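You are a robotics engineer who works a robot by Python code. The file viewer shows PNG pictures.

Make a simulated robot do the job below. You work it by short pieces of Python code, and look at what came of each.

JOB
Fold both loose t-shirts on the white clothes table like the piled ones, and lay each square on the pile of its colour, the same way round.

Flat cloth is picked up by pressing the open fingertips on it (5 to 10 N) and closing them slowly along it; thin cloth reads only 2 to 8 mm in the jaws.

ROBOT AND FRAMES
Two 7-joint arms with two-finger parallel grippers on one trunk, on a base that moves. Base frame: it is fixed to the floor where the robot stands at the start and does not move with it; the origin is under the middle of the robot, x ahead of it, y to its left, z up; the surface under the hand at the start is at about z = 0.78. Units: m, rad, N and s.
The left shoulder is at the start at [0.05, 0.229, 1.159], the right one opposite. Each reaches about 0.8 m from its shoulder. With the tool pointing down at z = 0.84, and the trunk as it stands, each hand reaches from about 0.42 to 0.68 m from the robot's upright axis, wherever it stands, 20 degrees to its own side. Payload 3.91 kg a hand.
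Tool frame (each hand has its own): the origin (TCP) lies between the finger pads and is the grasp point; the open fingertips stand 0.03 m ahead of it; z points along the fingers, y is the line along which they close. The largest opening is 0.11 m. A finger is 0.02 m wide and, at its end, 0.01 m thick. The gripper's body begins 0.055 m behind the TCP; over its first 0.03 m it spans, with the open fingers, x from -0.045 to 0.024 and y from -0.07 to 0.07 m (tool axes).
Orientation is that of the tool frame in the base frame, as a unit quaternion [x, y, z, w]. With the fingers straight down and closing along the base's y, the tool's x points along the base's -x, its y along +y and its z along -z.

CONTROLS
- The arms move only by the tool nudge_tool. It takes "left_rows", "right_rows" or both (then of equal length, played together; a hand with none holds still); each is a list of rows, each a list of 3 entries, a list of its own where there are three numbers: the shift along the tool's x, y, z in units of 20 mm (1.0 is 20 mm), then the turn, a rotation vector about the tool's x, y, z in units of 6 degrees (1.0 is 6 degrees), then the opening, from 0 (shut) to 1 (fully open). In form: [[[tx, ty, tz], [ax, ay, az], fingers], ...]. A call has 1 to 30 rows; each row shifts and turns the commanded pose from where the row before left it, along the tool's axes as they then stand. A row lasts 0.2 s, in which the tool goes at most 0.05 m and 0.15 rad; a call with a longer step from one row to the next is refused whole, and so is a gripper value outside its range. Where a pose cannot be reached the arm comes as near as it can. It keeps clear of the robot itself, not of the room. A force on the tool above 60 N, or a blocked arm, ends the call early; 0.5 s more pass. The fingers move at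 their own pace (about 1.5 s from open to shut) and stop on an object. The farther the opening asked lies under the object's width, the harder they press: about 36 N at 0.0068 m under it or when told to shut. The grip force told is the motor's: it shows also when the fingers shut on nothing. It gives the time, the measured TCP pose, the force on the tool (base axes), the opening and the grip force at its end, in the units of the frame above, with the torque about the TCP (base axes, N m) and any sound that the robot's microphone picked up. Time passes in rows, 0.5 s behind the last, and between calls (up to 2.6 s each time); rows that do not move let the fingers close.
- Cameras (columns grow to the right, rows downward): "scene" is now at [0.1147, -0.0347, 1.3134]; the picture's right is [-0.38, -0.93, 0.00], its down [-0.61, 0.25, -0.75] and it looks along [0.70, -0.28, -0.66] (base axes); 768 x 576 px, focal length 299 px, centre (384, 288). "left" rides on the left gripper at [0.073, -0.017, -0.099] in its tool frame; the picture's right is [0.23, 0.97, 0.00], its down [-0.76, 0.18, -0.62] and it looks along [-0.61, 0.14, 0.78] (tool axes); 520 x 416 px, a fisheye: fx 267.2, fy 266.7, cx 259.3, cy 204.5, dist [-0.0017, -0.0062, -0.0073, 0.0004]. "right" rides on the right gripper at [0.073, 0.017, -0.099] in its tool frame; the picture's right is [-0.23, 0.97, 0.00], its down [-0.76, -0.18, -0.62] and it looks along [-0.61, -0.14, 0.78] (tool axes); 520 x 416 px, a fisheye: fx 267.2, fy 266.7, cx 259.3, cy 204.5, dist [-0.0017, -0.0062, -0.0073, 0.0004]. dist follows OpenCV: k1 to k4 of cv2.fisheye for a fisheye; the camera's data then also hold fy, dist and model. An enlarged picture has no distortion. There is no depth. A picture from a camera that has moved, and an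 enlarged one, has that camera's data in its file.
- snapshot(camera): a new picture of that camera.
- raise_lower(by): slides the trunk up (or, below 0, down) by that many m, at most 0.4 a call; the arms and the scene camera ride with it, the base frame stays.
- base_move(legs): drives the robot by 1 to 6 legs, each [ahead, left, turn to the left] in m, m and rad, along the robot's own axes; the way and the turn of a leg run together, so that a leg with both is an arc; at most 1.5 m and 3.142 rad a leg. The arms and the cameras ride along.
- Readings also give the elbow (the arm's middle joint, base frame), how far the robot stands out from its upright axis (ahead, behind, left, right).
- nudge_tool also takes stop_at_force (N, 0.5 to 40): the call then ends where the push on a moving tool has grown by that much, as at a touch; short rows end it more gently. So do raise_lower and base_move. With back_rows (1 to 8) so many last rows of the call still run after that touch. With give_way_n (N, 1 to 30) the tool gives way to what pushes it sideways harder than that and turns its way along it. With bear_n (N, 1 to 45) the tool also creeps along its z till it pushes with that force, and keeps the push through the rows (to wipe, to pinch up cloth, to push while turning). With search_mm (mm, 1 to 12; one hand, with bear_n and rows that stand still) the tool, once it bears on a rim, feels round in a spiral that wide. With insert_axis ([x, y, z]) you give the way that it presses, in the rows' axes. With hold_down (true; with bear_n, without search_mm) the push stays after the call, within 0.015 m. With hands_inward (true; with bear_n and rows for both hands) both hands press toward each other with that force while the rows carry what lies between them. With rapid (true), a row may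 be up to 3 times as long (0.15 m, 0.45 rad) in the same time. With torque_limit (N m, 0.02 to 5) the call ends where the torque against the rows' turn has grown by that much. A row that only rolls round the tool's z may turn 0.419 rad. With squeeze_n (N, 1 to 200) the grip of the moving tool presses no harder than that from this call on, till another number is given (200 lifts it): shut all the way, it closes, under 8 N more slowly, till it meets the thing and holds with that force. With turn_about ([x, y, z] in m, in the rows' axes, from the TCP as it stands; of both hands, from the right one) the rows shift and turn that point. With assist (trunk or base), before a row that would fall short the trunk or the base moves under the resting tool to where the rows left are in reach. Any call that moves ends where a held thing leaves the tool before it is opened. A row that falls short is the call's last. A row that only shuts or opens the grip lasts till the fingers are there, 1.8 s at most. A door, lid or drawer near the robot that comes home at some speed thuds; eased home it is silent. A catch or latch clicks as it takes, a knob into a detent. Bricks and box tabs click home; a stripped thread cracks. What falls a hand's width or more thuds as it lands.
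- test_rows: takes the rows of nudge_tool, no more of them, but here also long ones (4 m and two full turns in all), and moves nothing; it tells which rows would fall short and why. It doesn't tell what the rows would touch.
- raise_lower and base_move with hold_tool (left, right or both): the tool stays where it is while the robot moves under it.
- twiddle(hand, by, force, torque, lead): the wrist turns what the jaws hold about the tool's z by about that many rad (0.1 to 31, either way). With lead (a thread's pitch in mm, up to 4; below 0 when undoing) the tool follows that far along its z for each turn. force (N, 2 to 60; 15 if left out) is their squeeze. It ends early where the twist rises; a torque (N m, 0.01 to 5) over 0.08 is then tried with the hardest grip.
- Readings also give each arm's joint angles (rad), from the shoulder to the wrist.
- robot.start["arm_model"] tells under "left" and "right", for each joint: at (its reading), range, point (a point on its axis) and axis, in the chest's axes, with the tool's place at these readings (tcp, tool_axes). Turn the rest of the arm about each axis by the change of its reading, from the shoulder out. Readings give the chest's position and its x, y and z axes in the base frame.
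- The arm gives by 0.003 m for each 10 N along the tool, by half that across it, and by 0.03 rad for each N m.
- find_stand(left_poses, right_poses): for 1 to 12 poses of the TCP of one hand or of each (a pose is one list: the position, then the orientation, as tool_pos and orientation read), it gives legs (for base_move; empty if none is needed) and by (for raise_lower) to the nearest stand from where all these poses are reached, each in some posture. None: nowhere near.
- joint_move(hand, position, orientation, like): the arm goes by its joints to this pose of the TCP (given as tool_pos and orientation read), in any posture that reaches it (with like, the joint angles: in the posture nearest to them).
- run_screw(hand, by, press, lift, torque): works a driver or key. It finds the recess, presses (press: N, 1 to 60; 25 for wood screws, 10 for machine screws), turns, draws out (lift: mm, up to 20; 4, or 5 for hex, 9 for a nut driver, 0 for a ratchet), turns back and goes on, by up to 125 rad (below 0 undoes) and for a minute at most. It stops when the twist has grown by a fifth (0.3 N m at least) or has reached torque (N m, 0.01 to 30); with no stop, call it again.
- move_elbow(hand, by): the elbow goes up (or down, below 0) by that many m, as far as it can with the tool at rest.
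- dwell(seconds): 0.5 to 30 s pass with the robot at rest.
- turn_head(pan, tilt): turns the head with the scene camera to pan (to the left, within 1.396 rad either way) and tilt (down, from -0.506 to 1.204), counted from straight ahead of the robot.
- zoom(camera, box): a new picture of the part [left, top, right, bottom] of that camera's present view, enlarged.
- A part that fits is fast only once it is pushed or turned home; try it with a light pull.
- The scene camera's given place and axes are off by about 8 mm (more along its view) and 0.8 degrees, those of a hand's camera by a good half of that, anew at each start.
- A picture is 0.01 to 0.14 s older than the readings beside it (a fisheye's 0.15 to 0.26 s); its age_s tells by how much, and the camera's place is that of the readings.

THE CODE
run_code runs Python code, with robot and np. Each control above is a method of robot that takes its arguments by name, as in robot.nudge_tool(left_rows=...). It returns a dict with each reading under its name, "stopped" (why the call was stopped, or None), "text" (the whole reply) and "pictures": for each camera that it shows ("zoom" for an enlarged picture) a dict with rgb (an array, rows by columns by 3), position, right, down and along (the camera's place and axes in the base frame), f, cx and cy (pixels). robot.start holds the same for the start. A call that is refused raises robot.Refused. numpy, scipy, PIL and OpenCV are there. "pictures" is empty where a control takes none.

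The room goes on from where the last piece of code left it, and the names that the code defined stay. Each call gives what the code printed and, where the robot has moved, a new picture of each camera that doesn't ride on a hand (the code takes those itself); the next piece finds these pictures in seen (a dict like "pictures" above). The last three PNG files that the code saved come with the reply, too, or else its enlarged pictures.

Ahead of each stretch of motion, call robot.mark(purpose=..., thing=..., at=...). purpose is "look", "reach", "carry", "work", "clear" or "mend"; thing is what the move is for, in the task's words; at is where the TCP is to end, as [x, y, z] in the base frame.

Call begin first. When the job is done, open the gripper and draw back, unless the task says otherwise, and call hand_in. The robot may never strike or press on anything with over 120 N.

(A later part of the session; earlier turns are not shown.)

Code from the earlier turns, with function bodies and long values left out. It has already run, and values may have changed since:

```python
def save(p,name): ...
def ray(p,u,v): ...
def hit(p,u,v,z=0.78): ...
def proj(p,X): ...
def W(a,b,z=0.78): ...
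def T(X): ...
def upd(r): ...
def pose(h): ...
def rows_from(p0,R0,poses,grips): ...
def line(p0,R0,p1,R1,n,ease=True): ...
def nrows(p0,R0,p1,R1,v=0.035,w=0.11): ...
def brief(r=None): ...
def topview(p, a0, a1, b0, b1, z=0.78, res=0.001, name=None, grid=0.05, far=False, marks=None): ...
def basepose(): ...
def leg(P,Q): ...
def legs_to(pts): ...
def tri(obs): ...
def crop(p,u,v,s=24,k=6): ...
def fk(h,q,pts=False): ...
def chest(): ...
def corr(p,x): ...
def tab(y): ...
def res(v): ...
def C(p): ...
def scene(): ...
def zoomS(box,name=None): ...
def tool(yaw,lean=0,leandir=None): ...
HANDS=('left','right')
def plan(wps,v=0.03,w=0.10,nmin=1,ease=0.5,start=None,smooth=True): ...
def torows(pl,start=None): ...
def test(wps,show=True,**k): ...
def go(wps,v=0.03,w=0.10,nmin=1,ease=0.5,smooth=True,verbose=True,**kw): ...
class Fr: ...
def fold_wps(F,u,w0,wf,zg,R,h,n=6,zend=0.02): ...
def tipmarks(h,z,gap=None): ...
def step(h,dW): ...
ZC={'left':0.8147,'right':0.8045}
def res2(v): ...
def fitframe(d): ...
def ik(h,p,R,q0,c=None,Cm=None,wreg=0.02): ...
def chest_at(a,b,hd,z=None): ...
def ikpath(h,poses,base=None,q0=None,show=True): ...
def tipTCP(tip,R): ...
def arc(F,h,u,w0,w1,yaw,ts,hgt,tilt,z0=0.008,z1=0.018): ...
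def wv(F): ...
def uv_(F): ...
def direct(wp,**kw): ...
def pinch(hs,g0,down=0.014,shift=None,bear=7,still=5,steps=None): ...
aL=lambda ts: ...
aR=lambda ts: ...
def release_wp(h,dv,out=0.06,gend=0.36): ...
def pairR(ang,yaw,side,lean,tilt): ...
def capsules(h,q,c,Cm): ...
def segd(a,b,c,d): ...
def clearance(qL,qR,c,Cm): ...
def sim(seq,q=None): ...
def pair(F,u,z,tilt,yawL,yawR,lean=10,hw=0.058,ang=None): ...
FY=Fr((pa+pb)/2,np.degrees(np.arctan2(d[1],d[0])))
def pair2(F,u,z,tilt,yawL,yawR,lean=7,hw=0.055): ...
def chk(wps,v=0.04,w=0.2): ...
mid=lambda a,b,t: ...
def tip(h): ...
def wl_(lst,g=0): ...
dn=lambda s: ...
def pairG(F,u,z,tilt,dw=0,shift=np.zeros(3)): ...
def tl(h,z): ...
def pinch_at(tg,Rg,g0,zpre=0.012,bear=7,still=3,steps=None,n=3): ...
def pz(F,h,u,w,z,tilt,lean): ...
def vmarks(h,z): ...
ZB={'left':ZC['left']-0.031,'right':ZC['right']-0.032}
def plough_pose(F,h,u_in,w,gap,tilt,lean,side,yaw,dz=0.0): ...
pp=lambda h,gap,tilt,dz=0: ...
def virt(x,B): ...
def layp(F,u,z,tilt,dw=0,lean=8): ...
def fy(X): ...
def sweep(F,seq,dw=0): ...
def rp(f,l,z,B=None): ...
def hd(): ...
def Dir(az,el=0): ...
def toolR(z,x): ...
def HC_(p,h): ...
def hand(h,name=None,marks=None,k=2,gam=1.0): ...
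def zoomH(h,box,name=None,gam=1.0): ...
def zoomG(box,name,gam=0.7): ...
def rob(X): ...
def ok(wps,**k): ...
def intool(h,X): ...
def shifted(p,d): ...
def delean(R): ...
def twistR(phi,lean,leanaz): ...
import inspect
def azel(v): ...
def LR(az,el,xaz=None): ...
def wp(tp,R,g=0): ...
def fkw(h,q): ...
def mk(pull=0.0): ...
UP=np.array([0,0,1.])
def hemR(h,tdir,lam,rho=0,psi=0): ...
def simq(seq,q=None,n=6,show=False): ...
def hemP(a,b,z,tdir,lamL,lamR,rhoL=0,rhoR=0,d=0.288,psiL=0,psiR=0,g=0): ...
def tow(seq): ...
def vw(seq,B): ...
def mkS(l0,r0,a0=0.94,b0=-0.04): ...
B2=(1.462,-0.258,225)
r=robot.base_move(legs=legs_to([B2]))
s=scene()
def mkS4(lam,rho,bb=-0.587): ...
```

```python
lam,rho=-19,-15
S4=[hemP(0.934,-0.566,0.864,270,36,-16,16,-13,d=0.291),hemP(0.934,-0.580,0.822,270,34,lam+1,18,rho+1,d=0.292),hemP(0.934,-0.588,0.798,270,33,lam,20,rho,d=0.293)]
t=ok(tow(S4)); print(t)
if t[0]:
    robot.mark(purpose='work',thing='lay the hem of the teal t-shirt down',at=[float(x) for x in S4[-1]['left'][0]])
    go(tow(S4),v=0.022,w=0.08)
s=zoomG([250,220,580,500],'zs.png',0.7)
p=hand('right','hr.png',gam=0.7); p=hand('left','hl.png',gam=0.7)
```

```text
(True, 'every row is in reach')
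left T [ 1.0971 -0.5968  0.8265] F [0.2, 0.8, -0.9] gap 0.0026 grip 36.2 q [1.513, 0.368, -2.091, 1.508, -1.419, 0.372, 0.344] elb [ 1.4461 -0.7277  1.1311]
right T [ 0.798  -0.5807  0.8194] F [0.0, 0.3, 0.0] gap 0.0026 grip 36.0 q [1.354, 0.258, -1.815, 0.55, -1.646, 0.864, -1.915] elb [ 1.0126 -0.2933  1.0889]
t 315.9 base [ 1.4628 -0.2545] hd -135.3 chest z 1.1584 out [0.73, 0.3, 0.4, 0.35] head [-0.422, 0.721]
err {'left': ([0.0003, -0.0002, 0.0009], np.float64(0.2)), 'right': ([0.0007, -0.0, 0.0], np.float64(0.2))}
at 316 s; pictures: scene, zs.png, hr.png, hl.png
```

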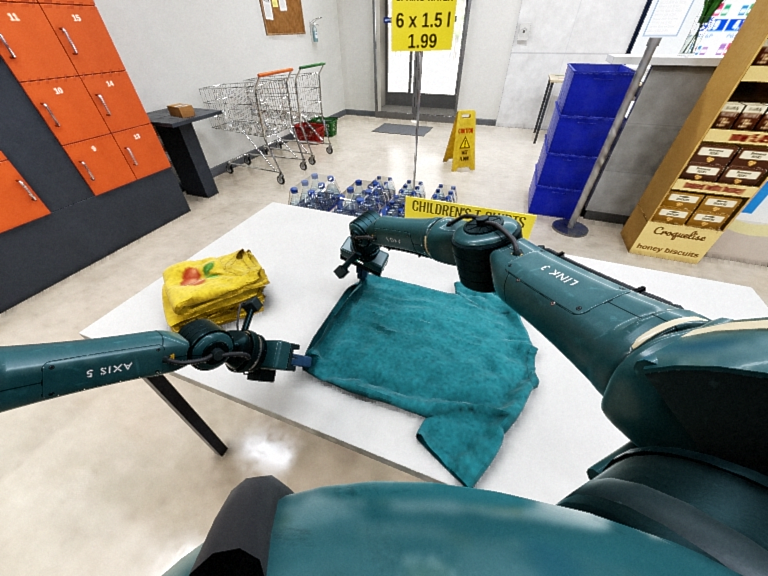

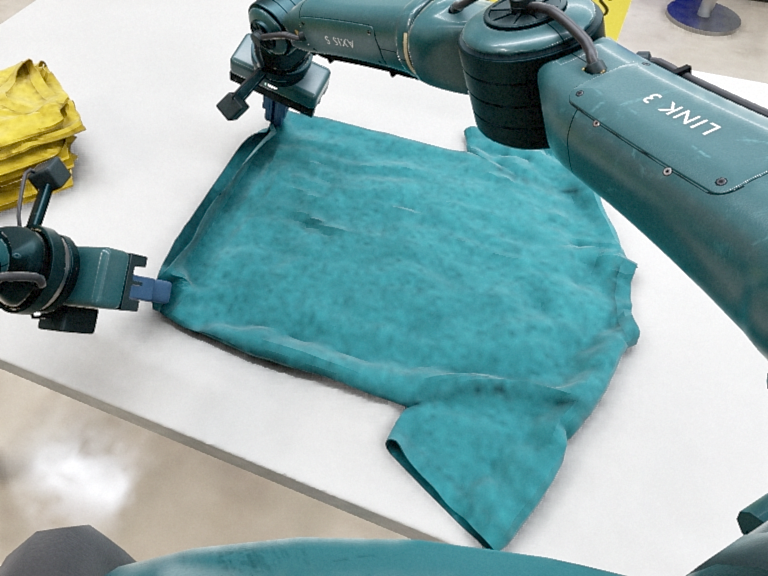

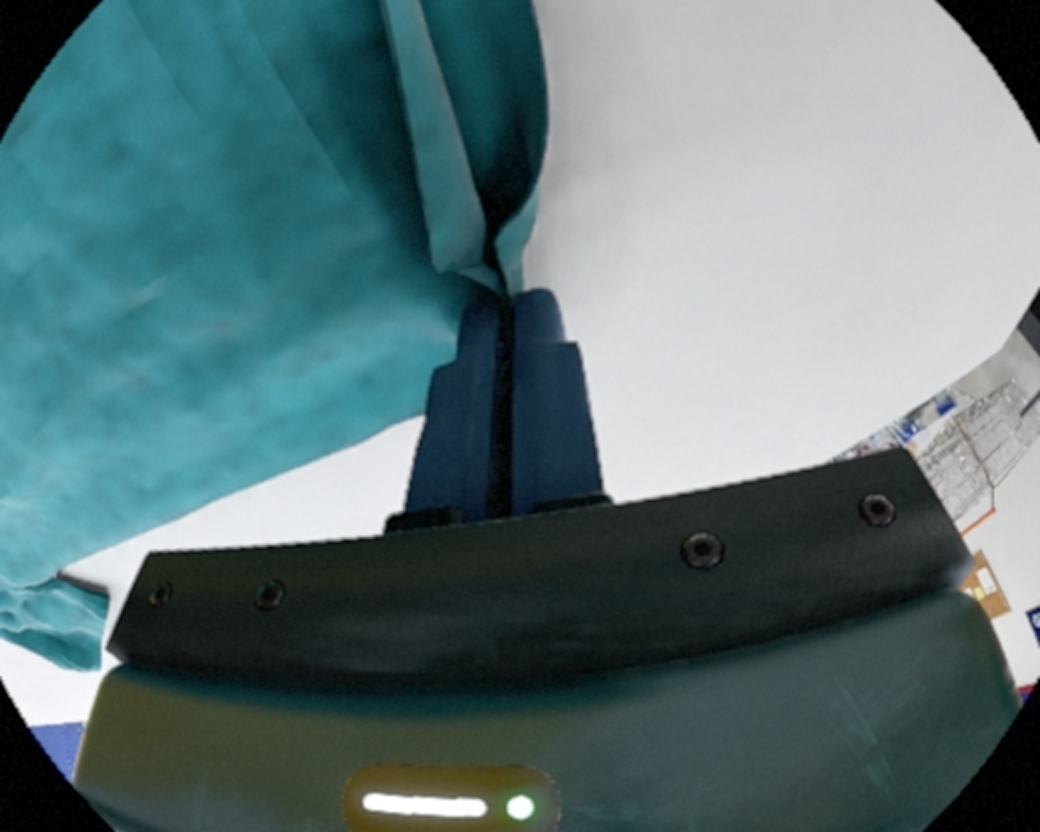

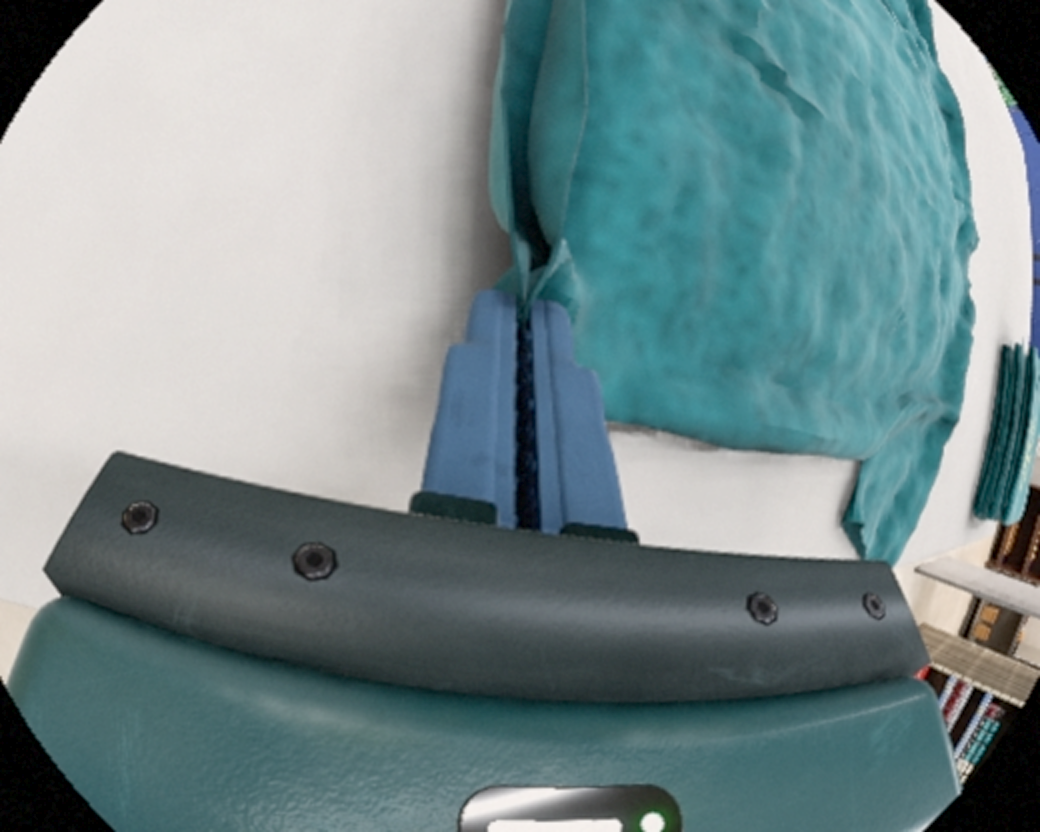

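```python
rel=[hemP(0.934,-0.590,0.798,270,33,-19,20,-15,d=0.293,g=0.16),
     hemP(0.934,-0.597,0.7985,270,33,-19.5,19,-16,d=0.294,g=0.16),
     hemP(0.934,-0.608,0.799,270,33,-20,17,-18,d=0.296,g=0.16),
     hemP(0.934,-0.619,0.801,270,33,-21,15,-20,d=0.298,g=0.16),
     hemP(0.935,-0.627,0.812,270,32,-21,14,-21,d=0.298,g=0.2),
     hemP(0.94,-0.63,0.838,270,30,-19,12,-19,d=0.298,g=0.25)]
B3=(1.61,-0.415,180)
RLv=toolR(-UP,Dir(90)); RRv=toolR(-UP,Dir(270))
rdy={'left':(tipTCP(W(1.09,-0.555,0.90),RLv),RLv,0.32),'right':(tipTCP(W(1.175,-0.27,0.90),RRv),RRv,0.32)}
rdyv={h:virt(rdy[h],B3) for h in HANDS}
for h in HANDS: print(h,np.round(T(rdyv[h][0]),3))
mid=hemP(0.97,-0.62,0.885,265,22,-14,8,-12,d=0.30,g=0.3)
print(ok(tow(rel))); chk(tow(rel+[mid,rdyv])); print(ok(tow(rel+[mid,rdyv])))
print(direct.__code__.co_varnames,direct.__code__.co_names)
```

```text
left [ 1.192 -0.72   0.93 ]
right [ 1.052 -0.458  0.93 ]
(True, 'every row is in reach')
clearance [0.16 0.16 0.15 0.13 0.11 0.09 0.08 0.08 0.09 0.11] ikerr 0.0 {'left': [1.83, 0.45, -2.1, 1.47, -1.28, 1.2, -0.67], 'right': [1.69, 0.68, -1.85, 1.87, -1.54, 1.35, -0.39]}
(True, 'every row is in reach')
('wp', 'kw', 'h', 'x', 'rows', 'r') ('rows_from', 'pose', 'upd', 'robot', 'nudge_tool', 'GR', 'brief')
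at 316 s; pictures: scene
```

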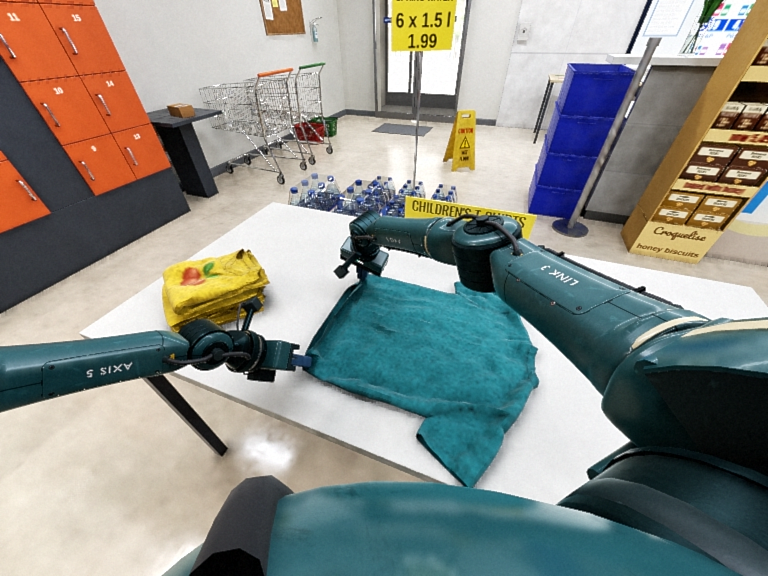

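```python
robot.mark(purpose='clear',thing='hem of the teal t-shirt',at=[float(x) for x in rel[-1]['left'][0]])
direct(tow(rel))
s=zoomG([250,220,580,500],'zs.png',0.7)
p=hand('right','hr.png',gam=0.7); p=hand('left','hl.png',gam=0.7)
```

```text
left T [ 1.1034 -0.6355  0.8671] F [0.5, 0.8, -1.1] gap 0.0278 grip 0.0 q [1.651, 0.401, -2.11, 1.546, -1.443, 0.504, 0.349] elb [ 1.4557 -0.7325  1.1719]
right T [ 0.8004 -0.6209  0.8577] F [-0.3, 0.4, -0.2] gap 0.0275 grip 0.1 q [1.384, 0.124, -1.751, 0.346, -1.592, 0.885, -2.005] elb [ 1.0364 -0.3283  1.098 ]
t 317.8 base [ 1.4628 -0.2545] hd -135.3 chest z 1.1584 out [0.76, 0.3, 0.41, 0.31] head [-0.422, 0.721]
at 318 s; pictures: scene, zs.png, hr.png, hl.png
```

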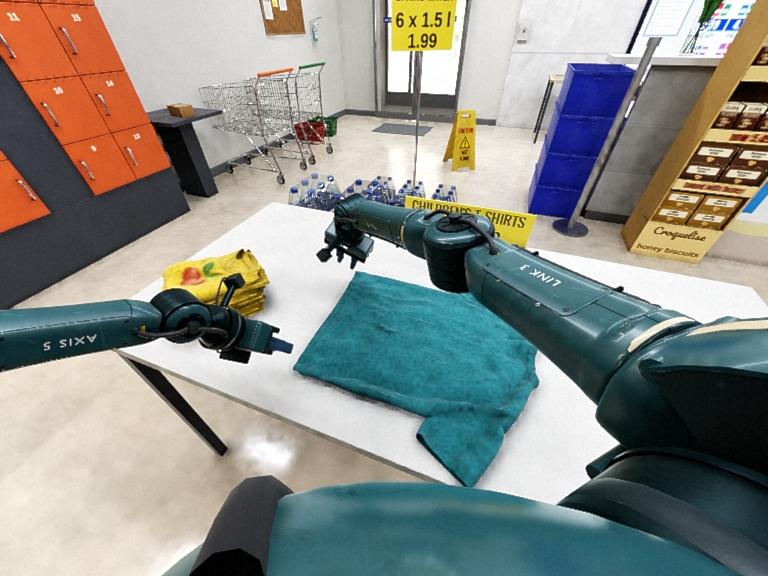

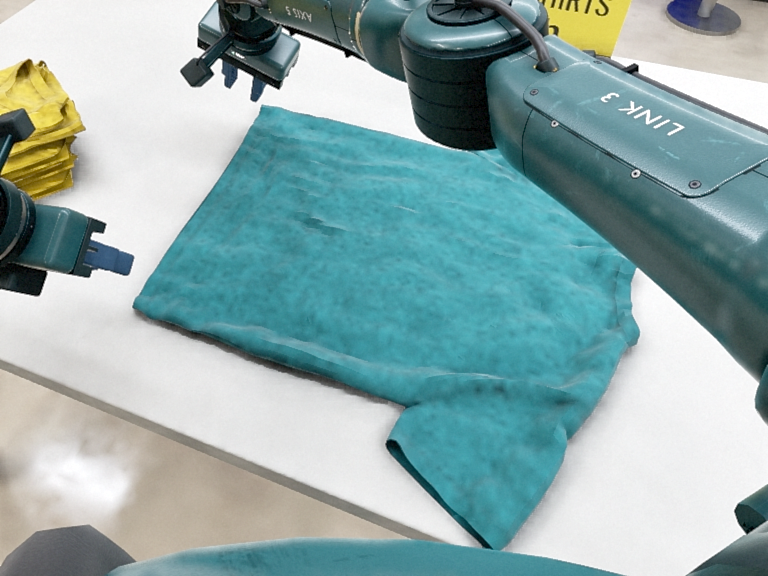

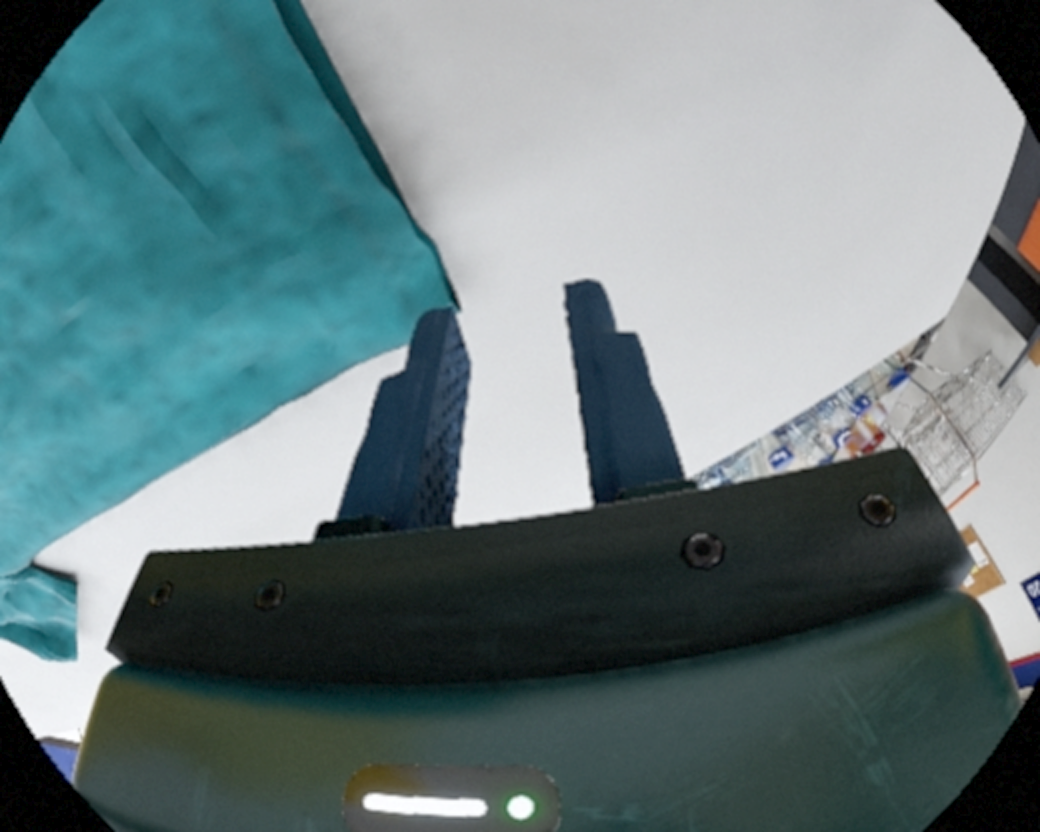

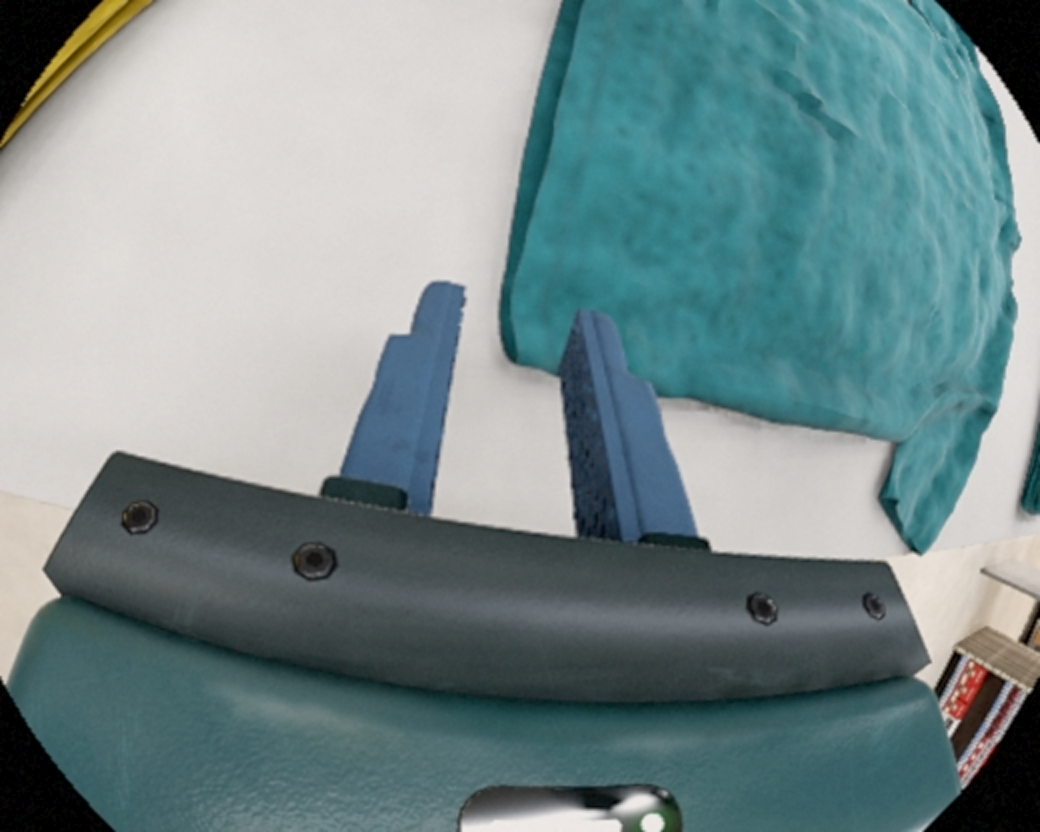

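```python
B3=(1.60,-0.42,180)
rdy={'left':(tipTCP(W(1.09,-0.57,0.89),RLv),RLv,0.32),'right':(tipTCP(W(1.17,-0.265,0.89),RRv),RRv,0.32)}
rdyv={h:virt(rdy[h],B3) for h in HANDS}
mid=hemP(1.0,-0.615,0.88,258,18,-10,6,-10,d=0.31,g=0.3)
wq=tow([mid,rdyv]); chk(wq); t=ok(wq); print(t)
if t[0]:
    robot.mark(purpose='reach',thing='near hem corner and sleeve of the teal t-shirt',at=[float(x) for x in rdy['left'][0]])
    go(wq,v=0.04,w=0.11)
    r=robot.base_move(legs=legs_to([B3])); upd(r); print(r['stopped'])
    r=robot.turn_head(pan=0,tilt=0.8); upd(r); brief(r)
s=scene()
topview(s,0.6,1.25,-0.8,0.05,z=0.785,res=0.001,name='tv.png',far=True)
p=hand('right','hr.png',gam=0.8); p=hand('left','hl.png',gam=0.8)
```

```text
clearance [0.15 0.15 0.13 0.12 0.11 0.11 0.12 0.12] ikerr 0.0 {'left': [1.83, 0.49, -2.11, 1.53, -1.3, 1.17, -0.65], 'right': [1.68, 0.71, -1.86, 1.89, -1.56, 1.34, -0.4]}
(True, 'every row is in reach')
left T [ 1.2062 -0.7197  0.9204] F [0.1, -0.3, -0.3] gap 0.0339 grip 0.0 q [1.829, 0.483, -2.121, 1.52, -1.297, 1.173, -0.654] elb [ 1.4833 -0.7384  1.223 ]
right T [ 1.0472 -0.4454  0.9217] F [-0.2, 0.4, 0.0] gap 0.0336 grip 0.0 q [1.67, 0.714, -1.852, 1.895, -1.571, 1.346, -0.403] elb [ 0.9573 -0.1668  1.1799]
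t 320.2 base [ 1.4628 -0.2545] hd -135.3 chest z 1.161 out [0.56, 0.3, 0.43, 0.48] head [-0.422, 0.721]
err {'left': ([0.0001, 0.0002, 0.0004], np.float64(0.4)), 'right': ([-0.001, 0.0015, 0.0017], np.float64(0.4))}
None
left T [ 1.0892 -0.5663  0.9206] F [0.0, -0.1, -0.3] gap 0.0339 grip 0.0 q [1.829, 0.483, -2.121, 1.52, -1.297, 1.173, -0.651] elb [ 1.2714 -0.7764  1.2231]
right T [ 1.1714 -0.2605  0.922 ] F [-0.1, 0.6, -0.2] gap 0.0336 grip 0.0 q [1.67, 0.714, -1.852, 1.892, -1.569, 1.346, -0.408] elb [ 1.3063 -0.0009  1.18  ]
t 324.0 base [ 1.5957 -0.4211] hd 179.7 chest z 1.161 out [0.56, 0.3, 0.43, 0.48] head [-0.002, 0.799]
at 324 s; pictures: scene, tv.png, hr.png, hl.png
```

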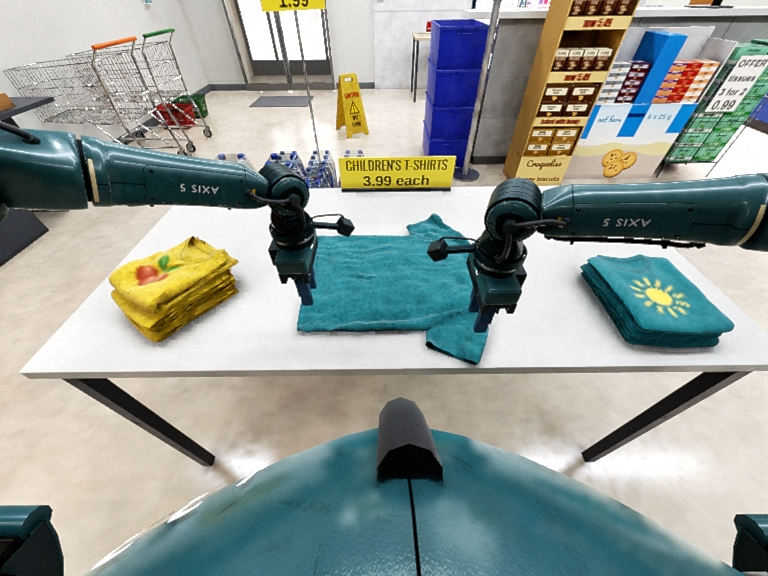

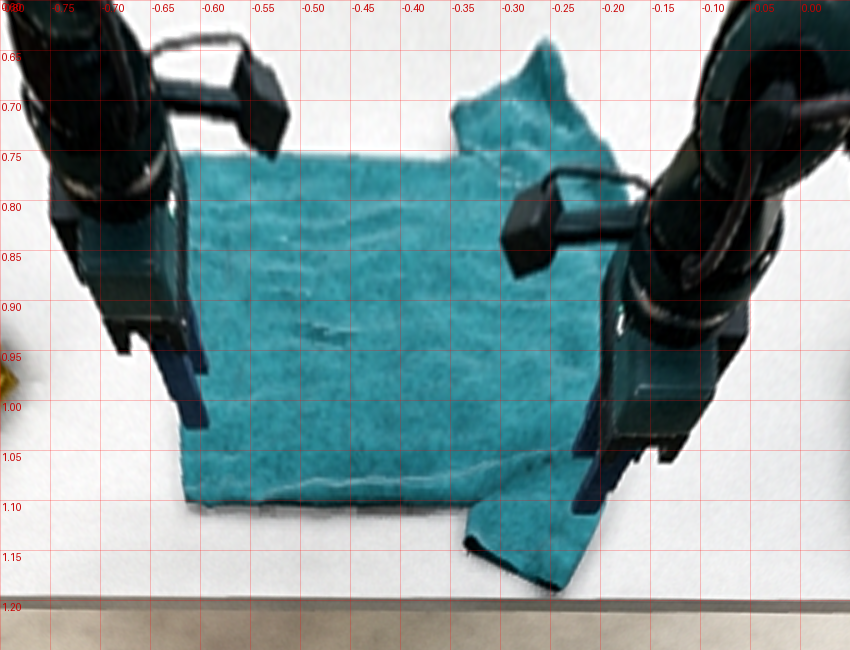

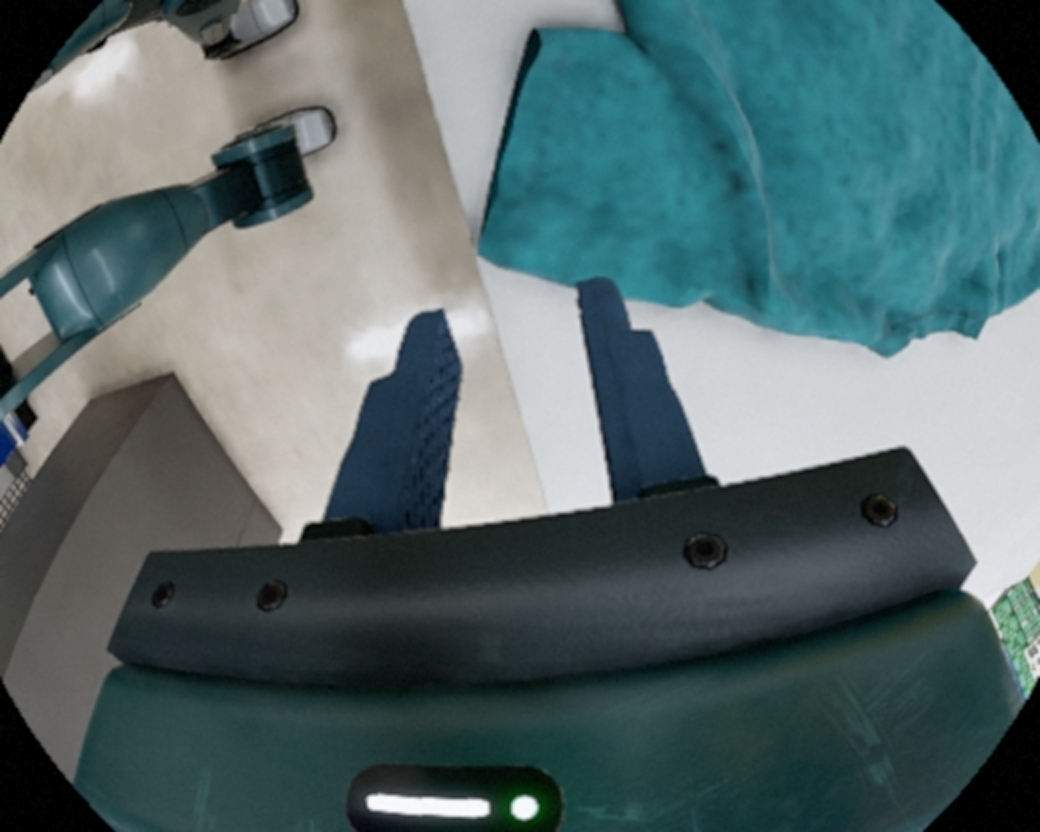

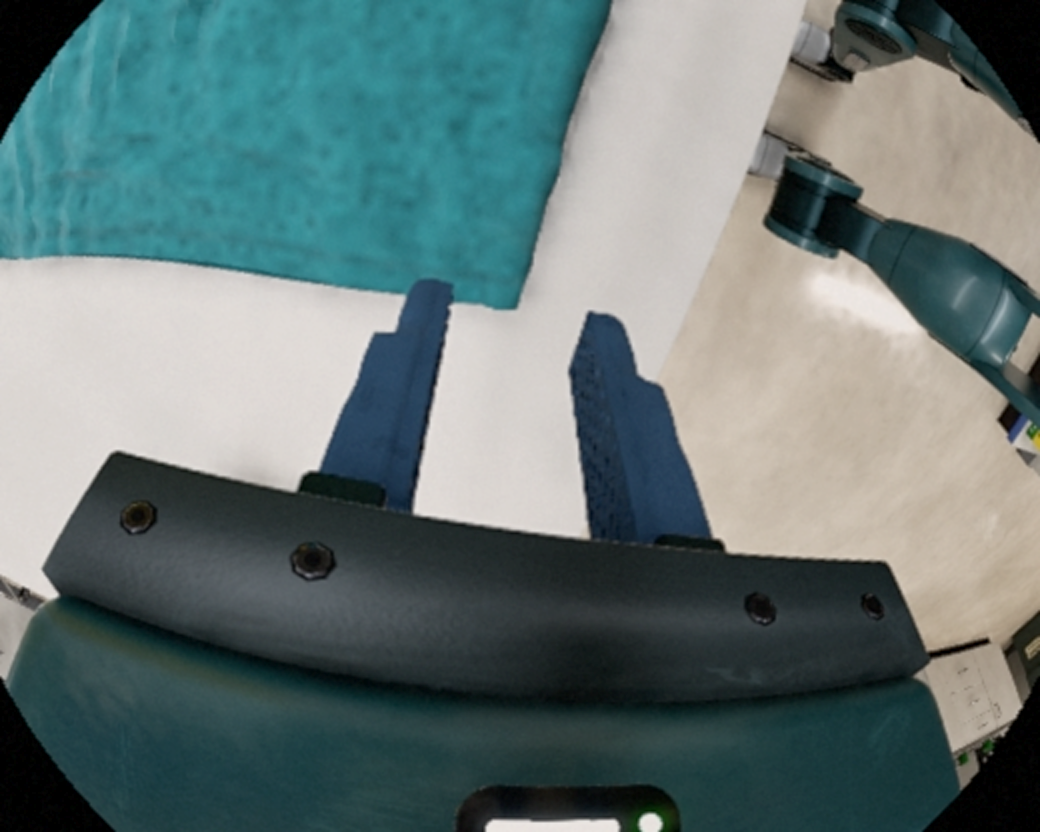

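```python
pr=hand('right'); pl=hand('left')
def HT(p,u,v,z,k=2): return np.round(T(hit(p,u/k,v/k,z)),4)
print('R cam')
for nm,(u,v),z in [('sl tip',(478,254),0.784),('sl bot',(533,29),0.79),('armpit',(625,33),0.786),('shoulder',(697,303),0.785),('neckN',(887,357),0.785),('neckF',(978,337),0.785),('table edge1',(403,0),0.778),('table edge2',(548,510),0.778)]:
    print(nm,HT(pr,u,v,z))
print('L cam')
for nm,(u,v),z in [('hemN',(517,308),0.785),('hem mid',(200,262),0.784),('hem far',(5,257),0.784),('side',(552,190),0.785),('side2',(608,20),0.785),('table edge',(803,0),0.778),('table edge',(662,370),0.778)]:
    print(nm,HT(pl,u,v,z))
s1=zoomG([280,195,520,375],'zs.png',0.7)
topview(s1,0.62,1.22,-0.7,-0.1,z=0.785,res=0.0007,name='tv.png',far=True)
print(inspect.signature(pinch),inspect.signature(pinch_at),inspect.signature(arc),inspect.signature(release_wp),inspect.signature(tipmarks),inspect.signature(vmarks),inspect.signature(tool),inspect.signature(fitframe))
import dis
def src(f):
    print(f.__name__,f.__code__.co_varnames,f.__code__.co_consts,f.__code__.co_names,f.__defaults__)
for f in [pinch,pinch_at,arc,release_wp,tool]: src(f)
```

```text
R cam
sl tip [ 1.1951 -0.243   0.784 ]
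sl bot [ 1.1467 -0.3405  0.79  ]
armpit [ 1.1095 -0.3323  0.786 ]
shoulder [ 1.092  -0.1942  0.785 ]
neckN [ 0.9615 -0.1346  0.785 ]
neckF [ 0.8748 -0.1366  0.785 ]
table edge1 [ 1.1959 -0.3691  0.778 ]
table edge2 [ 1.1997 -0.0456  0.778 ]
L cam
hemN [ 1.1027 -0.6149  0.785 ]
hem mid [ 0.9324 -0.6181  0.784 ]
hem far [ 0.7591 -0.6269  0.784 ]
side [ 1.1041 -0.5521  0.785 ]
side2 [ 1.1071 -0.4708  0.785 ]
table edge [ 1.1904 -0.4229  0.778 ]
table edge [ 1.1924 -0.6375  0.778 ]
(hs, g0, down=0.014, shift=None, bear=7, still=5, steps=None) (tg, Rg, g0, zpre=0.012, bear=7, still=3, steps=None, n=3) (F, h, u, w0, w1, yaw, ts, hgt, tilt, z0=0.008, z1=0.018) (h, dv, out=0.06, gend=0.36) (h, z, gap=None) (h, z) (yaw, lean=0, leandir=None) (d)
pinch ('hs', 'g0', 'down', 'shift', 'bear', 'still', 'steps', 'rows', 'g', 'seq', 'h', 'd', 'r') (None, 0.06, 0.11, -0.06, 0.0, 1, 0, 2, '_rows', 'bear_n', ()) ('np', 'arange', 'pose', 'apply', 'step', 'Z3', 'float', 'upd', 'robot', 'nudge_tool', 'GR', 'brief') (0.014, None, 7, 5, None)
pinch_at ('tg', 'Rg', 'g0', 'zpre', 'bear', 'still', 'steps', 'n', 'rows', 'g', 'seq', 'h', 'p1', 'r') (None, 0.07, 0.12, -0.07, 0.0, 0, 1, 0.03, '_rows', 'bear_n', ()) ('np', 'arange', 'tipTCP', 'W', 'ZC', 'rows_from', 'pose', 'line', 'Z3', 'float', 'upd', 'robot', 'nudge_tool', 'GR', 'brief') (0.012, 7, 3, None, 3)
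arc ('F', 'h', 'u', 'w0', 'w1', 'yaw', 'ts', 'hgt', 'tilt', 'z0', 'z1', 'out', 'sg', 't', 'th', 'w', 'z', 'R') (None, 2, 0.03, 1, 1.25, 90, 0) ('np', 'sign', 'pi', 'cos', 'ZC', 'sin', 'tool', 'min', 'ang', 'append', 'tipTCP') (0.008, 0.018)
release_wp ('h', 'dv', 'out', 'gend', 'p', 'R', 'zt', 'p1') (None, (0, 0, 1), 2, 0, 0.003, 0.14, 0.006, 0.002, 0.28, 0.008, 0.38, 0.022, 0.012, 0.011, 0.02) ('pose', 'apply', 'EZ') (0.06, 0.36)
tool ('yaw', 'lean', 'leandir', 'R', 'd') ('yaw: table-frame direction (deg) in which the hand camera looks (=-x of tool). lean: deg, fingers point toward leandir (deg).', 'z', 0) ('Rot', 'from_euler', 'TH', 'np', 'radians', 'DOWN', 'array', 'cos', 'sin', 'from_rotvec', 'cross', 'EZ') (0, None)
at 324 s; pictures: zs.png, tv.png
```

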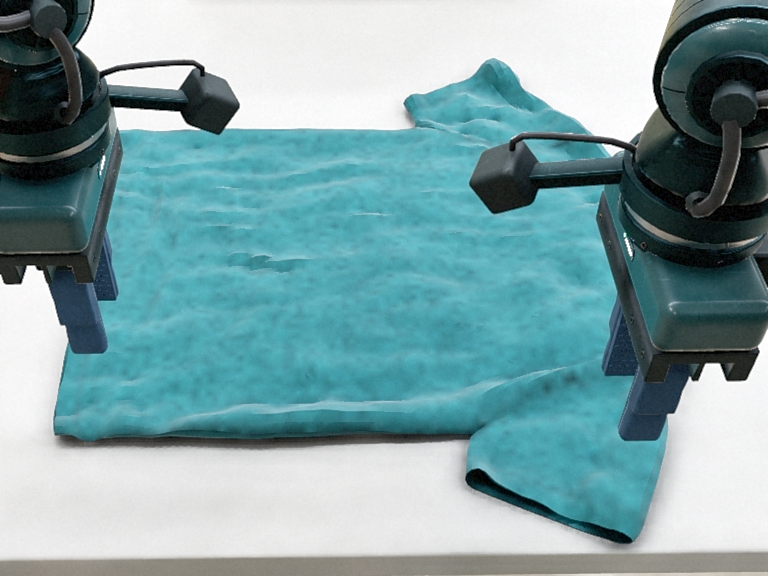

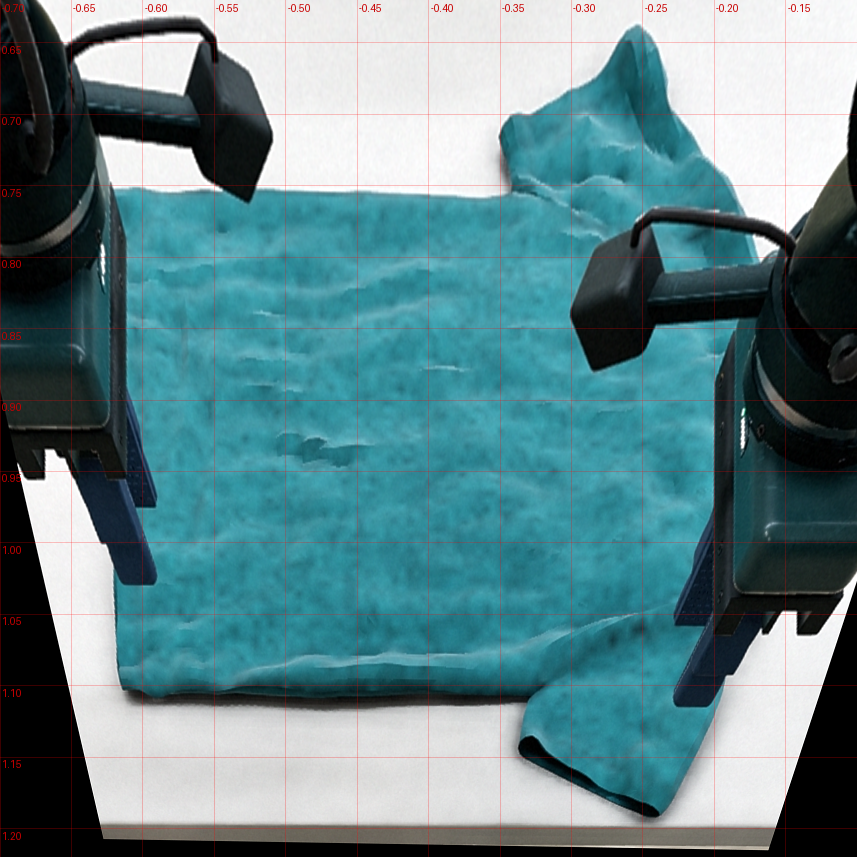

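```python
class Fake:
    def nudge_tool(self,**k):
        for kk,v in k.items():
            print(kk, [[np.round(a,3).tolist(),np.round(b,2).tolist(),round(g,3)] for a,b,g in v] if kk.endswith('rows') else v)
        raise StopIteration
_r=robot; robot=Fake()
try:
    pinch(['left'],0.3)
except StopIteration: pass
try:
    pinch(['left'],0.3,shift={'left':Dir(0)*0.01})
except StopIteration: pass
except Exception as e: print('err',e)
try:
    pinch_at({'left':(1.0865,-0.585)},{'left':RLv},0.3)
except StopIteration: pass
except Exception as e: print('err',e)
robot=_r
FT=Fr((0.93,-0.619),91.3)
print(np.round(FT.inv(W(1.103,-0.615,0.78)),3),np.round(FT.inv(W(1.195,-0.243,0.78)),3))
for x in arc(FT,'left',0.03,-0.16,-0.04,270,[0,0.25,0.5,0.75,1],0.03,30):
    M=x[1].as_matrix(); print(np.round(FT.inv(x[0]+0.03*M[:,2]),3), np.round(T(M[:,2]+W(0,0,0)),2), np.round(T(M[:,0]+W(0,0,0)),2), x[2])
p0,R0=pose('left')
for x in release_wp('left',Dir(180)): print(np.round(T(x[0])-T(p0),4),x[2])
print(ZC,ZB)
```

```text
left_rows [[[0.0, -0.0, 0.35], [0, 0, 0], 0.3], [[0.0, -0.0, 0.35], [0, 0, 0], 0.3], [[0, 0, 0], [0, 0, 0], 0.3], [[0, 0, 0], [0, 0, 0], 0.3], [[0, 0, 0], [0, 0, 0], 0.3], [[0, 0, 0], [0, 0, 0], 0.3], [[0, 0, 0], [0, 0, 0], 0.3], [[0, 0, 0], [0, 0, 0], 0.24], [[0, 0, 0], [0, 0, 0], 0.18], [[0, 0, 0], [0, 0, 0], 0.12], [[0, 0, 0], [0, 0, 0], 0.0], [[0, 0, 0], [0, 0, 0], 0.0]]
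bear_n 7
left_rows [[[0.001, 0.25, 0.352], [0, 0, 0], 0.3], [[0.001, 0.25, 0.352], [0, 0, 0], 0.3], [[0, 0, 0], [0, 0, 0], 0.3], [[0, 0, 0], [0, 0, 0], 0.3], [[0, 0, 0], [0, 0, 0], 0.3], [[0, 0, 0], [0, 0, 0], 0.3], [[0, 0, 0], [0, 0, 0], 0.3], [[0, 0, 0], [0, 0, 0], 0.24], [[0, 0, 0], [0, 0, 0], 0.18], [[0, 0, 0], [0, 0, 0], 0.12], [[0, 0, 0], [0, 0, 0], 0.0], [[0, 0, 0], [0, 0, 0], 0.0]]
bear_n 7
left_rows [[[-0.27, -0.047, 1.37], [0.02, 0.0, -0.01], 0.3], [[-0.386, -0.064, 1.956], [0.02, 0.01, -0.02], 0.3], [[-0.271, -0.042, 1.369], [0.02, 0.0, -0.01], 0.3], [[0, 0, 0], [0, 0, 0], 0.3], [[0, 0, 0], [0, 0, 0], 0.3], [[0, 0, 0], [0, 0, 0], 0.3], [[0, 0, 0], [0, 0, 0], 0.23], [[0, 0, 0], [0, 0, 0], 0.16], [[0, 0, 0], [0, 0, 0], 0.0], [[0, 0, 0], [0, 0, 0], 0.0]]
bear_n 7
[-0.339  0.118] [-0.028 -0.105]
[-0.307  0.12 ] [ 0.  0. -1.] [0. 1. 0.] 0
[-0.301  0.137] [ 0.16  0.   -0.99] [-0.  1.  0.] 0
[-0.286  0.176] [ 0.32  0.01 -0.95] [-0.    1.    0.01] 0
[-0.271  0.216] [ 0.47  0.01 -0.88] [-0.    1.    0.01] 0
[-0.265  0.233] [ 0.5   0.01 -0.87] [-0.    1.    0.01] 0
[-0.5  0.   0. ] 0
[-1.  0.  0.] 0
[-1.     0.     0.003] 0.14
[-1.     0.     0.008] 0.28
[-1.     0.     0.016] 0.38
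[-1.0001  0.      0.03  ] 0.38
[-1.0002  0.0001  0.053 ] 0.36
[-1.0004  0.0001  0.08  ] 0.36
{'left': 0.8147, 'right': 0.8045} {'left': 0.7837, 'right': 0.7725}
at 324 s; pictures: none, as the robot has not moved
```

```python
print(np.round(FT.inv((1.103,-0.615)),3),np.round(FT.inv((1.195,-0.243)),3), T(FT(0.03,-0.16,0.0)), FT(0.03,-0.16,0.0))
for x in arc(FT,'left',0.03,-0.16,-0.04,270,[0,0.25,0.5,0.75,1],0.03,30):
    M=x[1].as_matrix(); tp=T(x[0]+0.03*M[:,2]); print(np.round(FT.inv(tp[:2]),3),round(tp[2],4), np.round(T(M[:,2]+W(0,0,0)),2), np.round(T(M[:,0]+W(0,0,0)),2), x[2])
for x in release_wp('left',Dir(180)*0.01): print(np.round(T(x[0])-T(p0),4),x[2])
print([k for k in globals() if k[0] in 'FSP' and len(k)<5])
print(FY.__dict__)
```

```text
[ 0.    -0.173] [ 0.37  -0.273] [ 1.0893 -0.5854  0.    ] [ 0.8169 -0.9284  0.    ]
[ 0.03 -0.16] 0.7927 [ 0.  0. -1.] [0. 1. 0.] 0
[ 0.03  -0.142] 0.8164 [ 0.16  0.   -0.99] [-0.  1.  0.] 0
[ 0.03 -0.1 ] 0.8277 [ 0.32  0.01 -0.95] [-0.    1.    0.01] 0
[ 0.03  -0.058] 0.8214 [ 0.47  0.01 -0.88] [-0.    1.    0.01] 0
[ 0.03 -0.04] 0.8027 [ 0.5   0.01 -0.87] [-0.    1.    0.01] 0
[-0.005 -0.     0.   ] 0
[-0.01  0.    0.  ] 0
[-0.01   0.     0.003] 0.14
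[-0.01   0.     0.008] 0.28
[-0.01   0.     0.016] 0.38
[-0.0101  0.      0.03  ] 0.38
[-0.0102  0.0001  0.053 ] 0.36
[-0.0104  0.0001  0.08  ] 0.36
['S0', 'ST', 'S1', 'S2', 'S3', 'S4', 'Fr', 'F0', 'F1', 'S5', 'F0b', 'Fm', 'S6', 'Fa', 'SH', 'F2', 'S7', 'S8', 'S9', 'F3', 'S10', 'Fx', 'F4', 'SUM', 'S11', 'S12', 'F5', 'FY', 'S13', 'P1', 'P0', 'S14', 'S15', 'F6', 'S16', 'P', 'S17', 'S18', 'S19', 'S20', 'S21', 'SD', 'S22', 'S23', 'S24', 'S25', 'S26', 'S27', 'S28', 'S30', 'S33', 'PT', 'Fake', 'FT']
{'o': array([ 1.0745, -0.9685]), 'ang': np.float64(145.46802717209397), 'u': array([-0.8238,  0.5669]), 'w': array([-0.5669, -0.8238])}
at 324 s; pictures: none, as the robot has not moved
```

```python
RLv=tool(FT.ang+180); RRv=tool(FT.ang)
print(np.round(T(RLv.as_matrix()[:,0]+W(0,0,0)),2),np.round(T(RRv.as_matrix()[:,0]+W(0,0,0)),2))
tgL=(1.087,-0.586); tgR=(1.166,-0.262)
w_={'left':[(W(*tgL,ZC['left']+0.014),RLv,0.3)],'right':[(W(*tgR,ZC['right']+0.014),RRv,0.3)]}
robot.mark(purpose='reach',thing='near hem corner and sleeve of the teal t-shirt',at=[float(x) for x in W(*tgL,ZC['left'])])
go(w_,v=0.03)
pl=hand('left','hl.png',marks=tipmarks('left',0.782),gam=0.8); pr=hand('right','hr.png',marks=tipmarks('right',0.775),gam=0.8)
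s1=zoomG([280,260,520,380],'zs.png',0.7)
```

```text
[-0.02  1.    0.  ] [ 0.02 -1.    0.  ]
left T [ 1.087  -0.5859  0.8285] F [-0.2, -0.6, 0.0] gap 0.0339 grip 0.1 q [1.649, 0.475, -2.173, 1.433, -1.405, 1.023, -0.656] elb [ 1.2647 -0.775   1.1719]
right T [ 1.166  -0.2619  0.8179] F [0.1, 0.5, 0.2] gap 0.0336 grip 0.1 q [1.466, 0.642, -1.93, 1.752, -1.74, 1.178, -0.438] elb [ 1.2946 -0.019   1.1271]
t 325.2 base [ 1.5957 -0.4211] hd 179.7 chest z 1.161 out [0.57, 0.3, 0.43, 0.47] head [-0.002, 0.799]
err {'left': ([-0.0, 0.0001, -0.0002], np.float64(0.3)), 'right': ([0.0, 0.0001, -0.0006], np.float64(0.3))}
at 325 s; pictures: scene, hl.png, hr.png, zs.png
```

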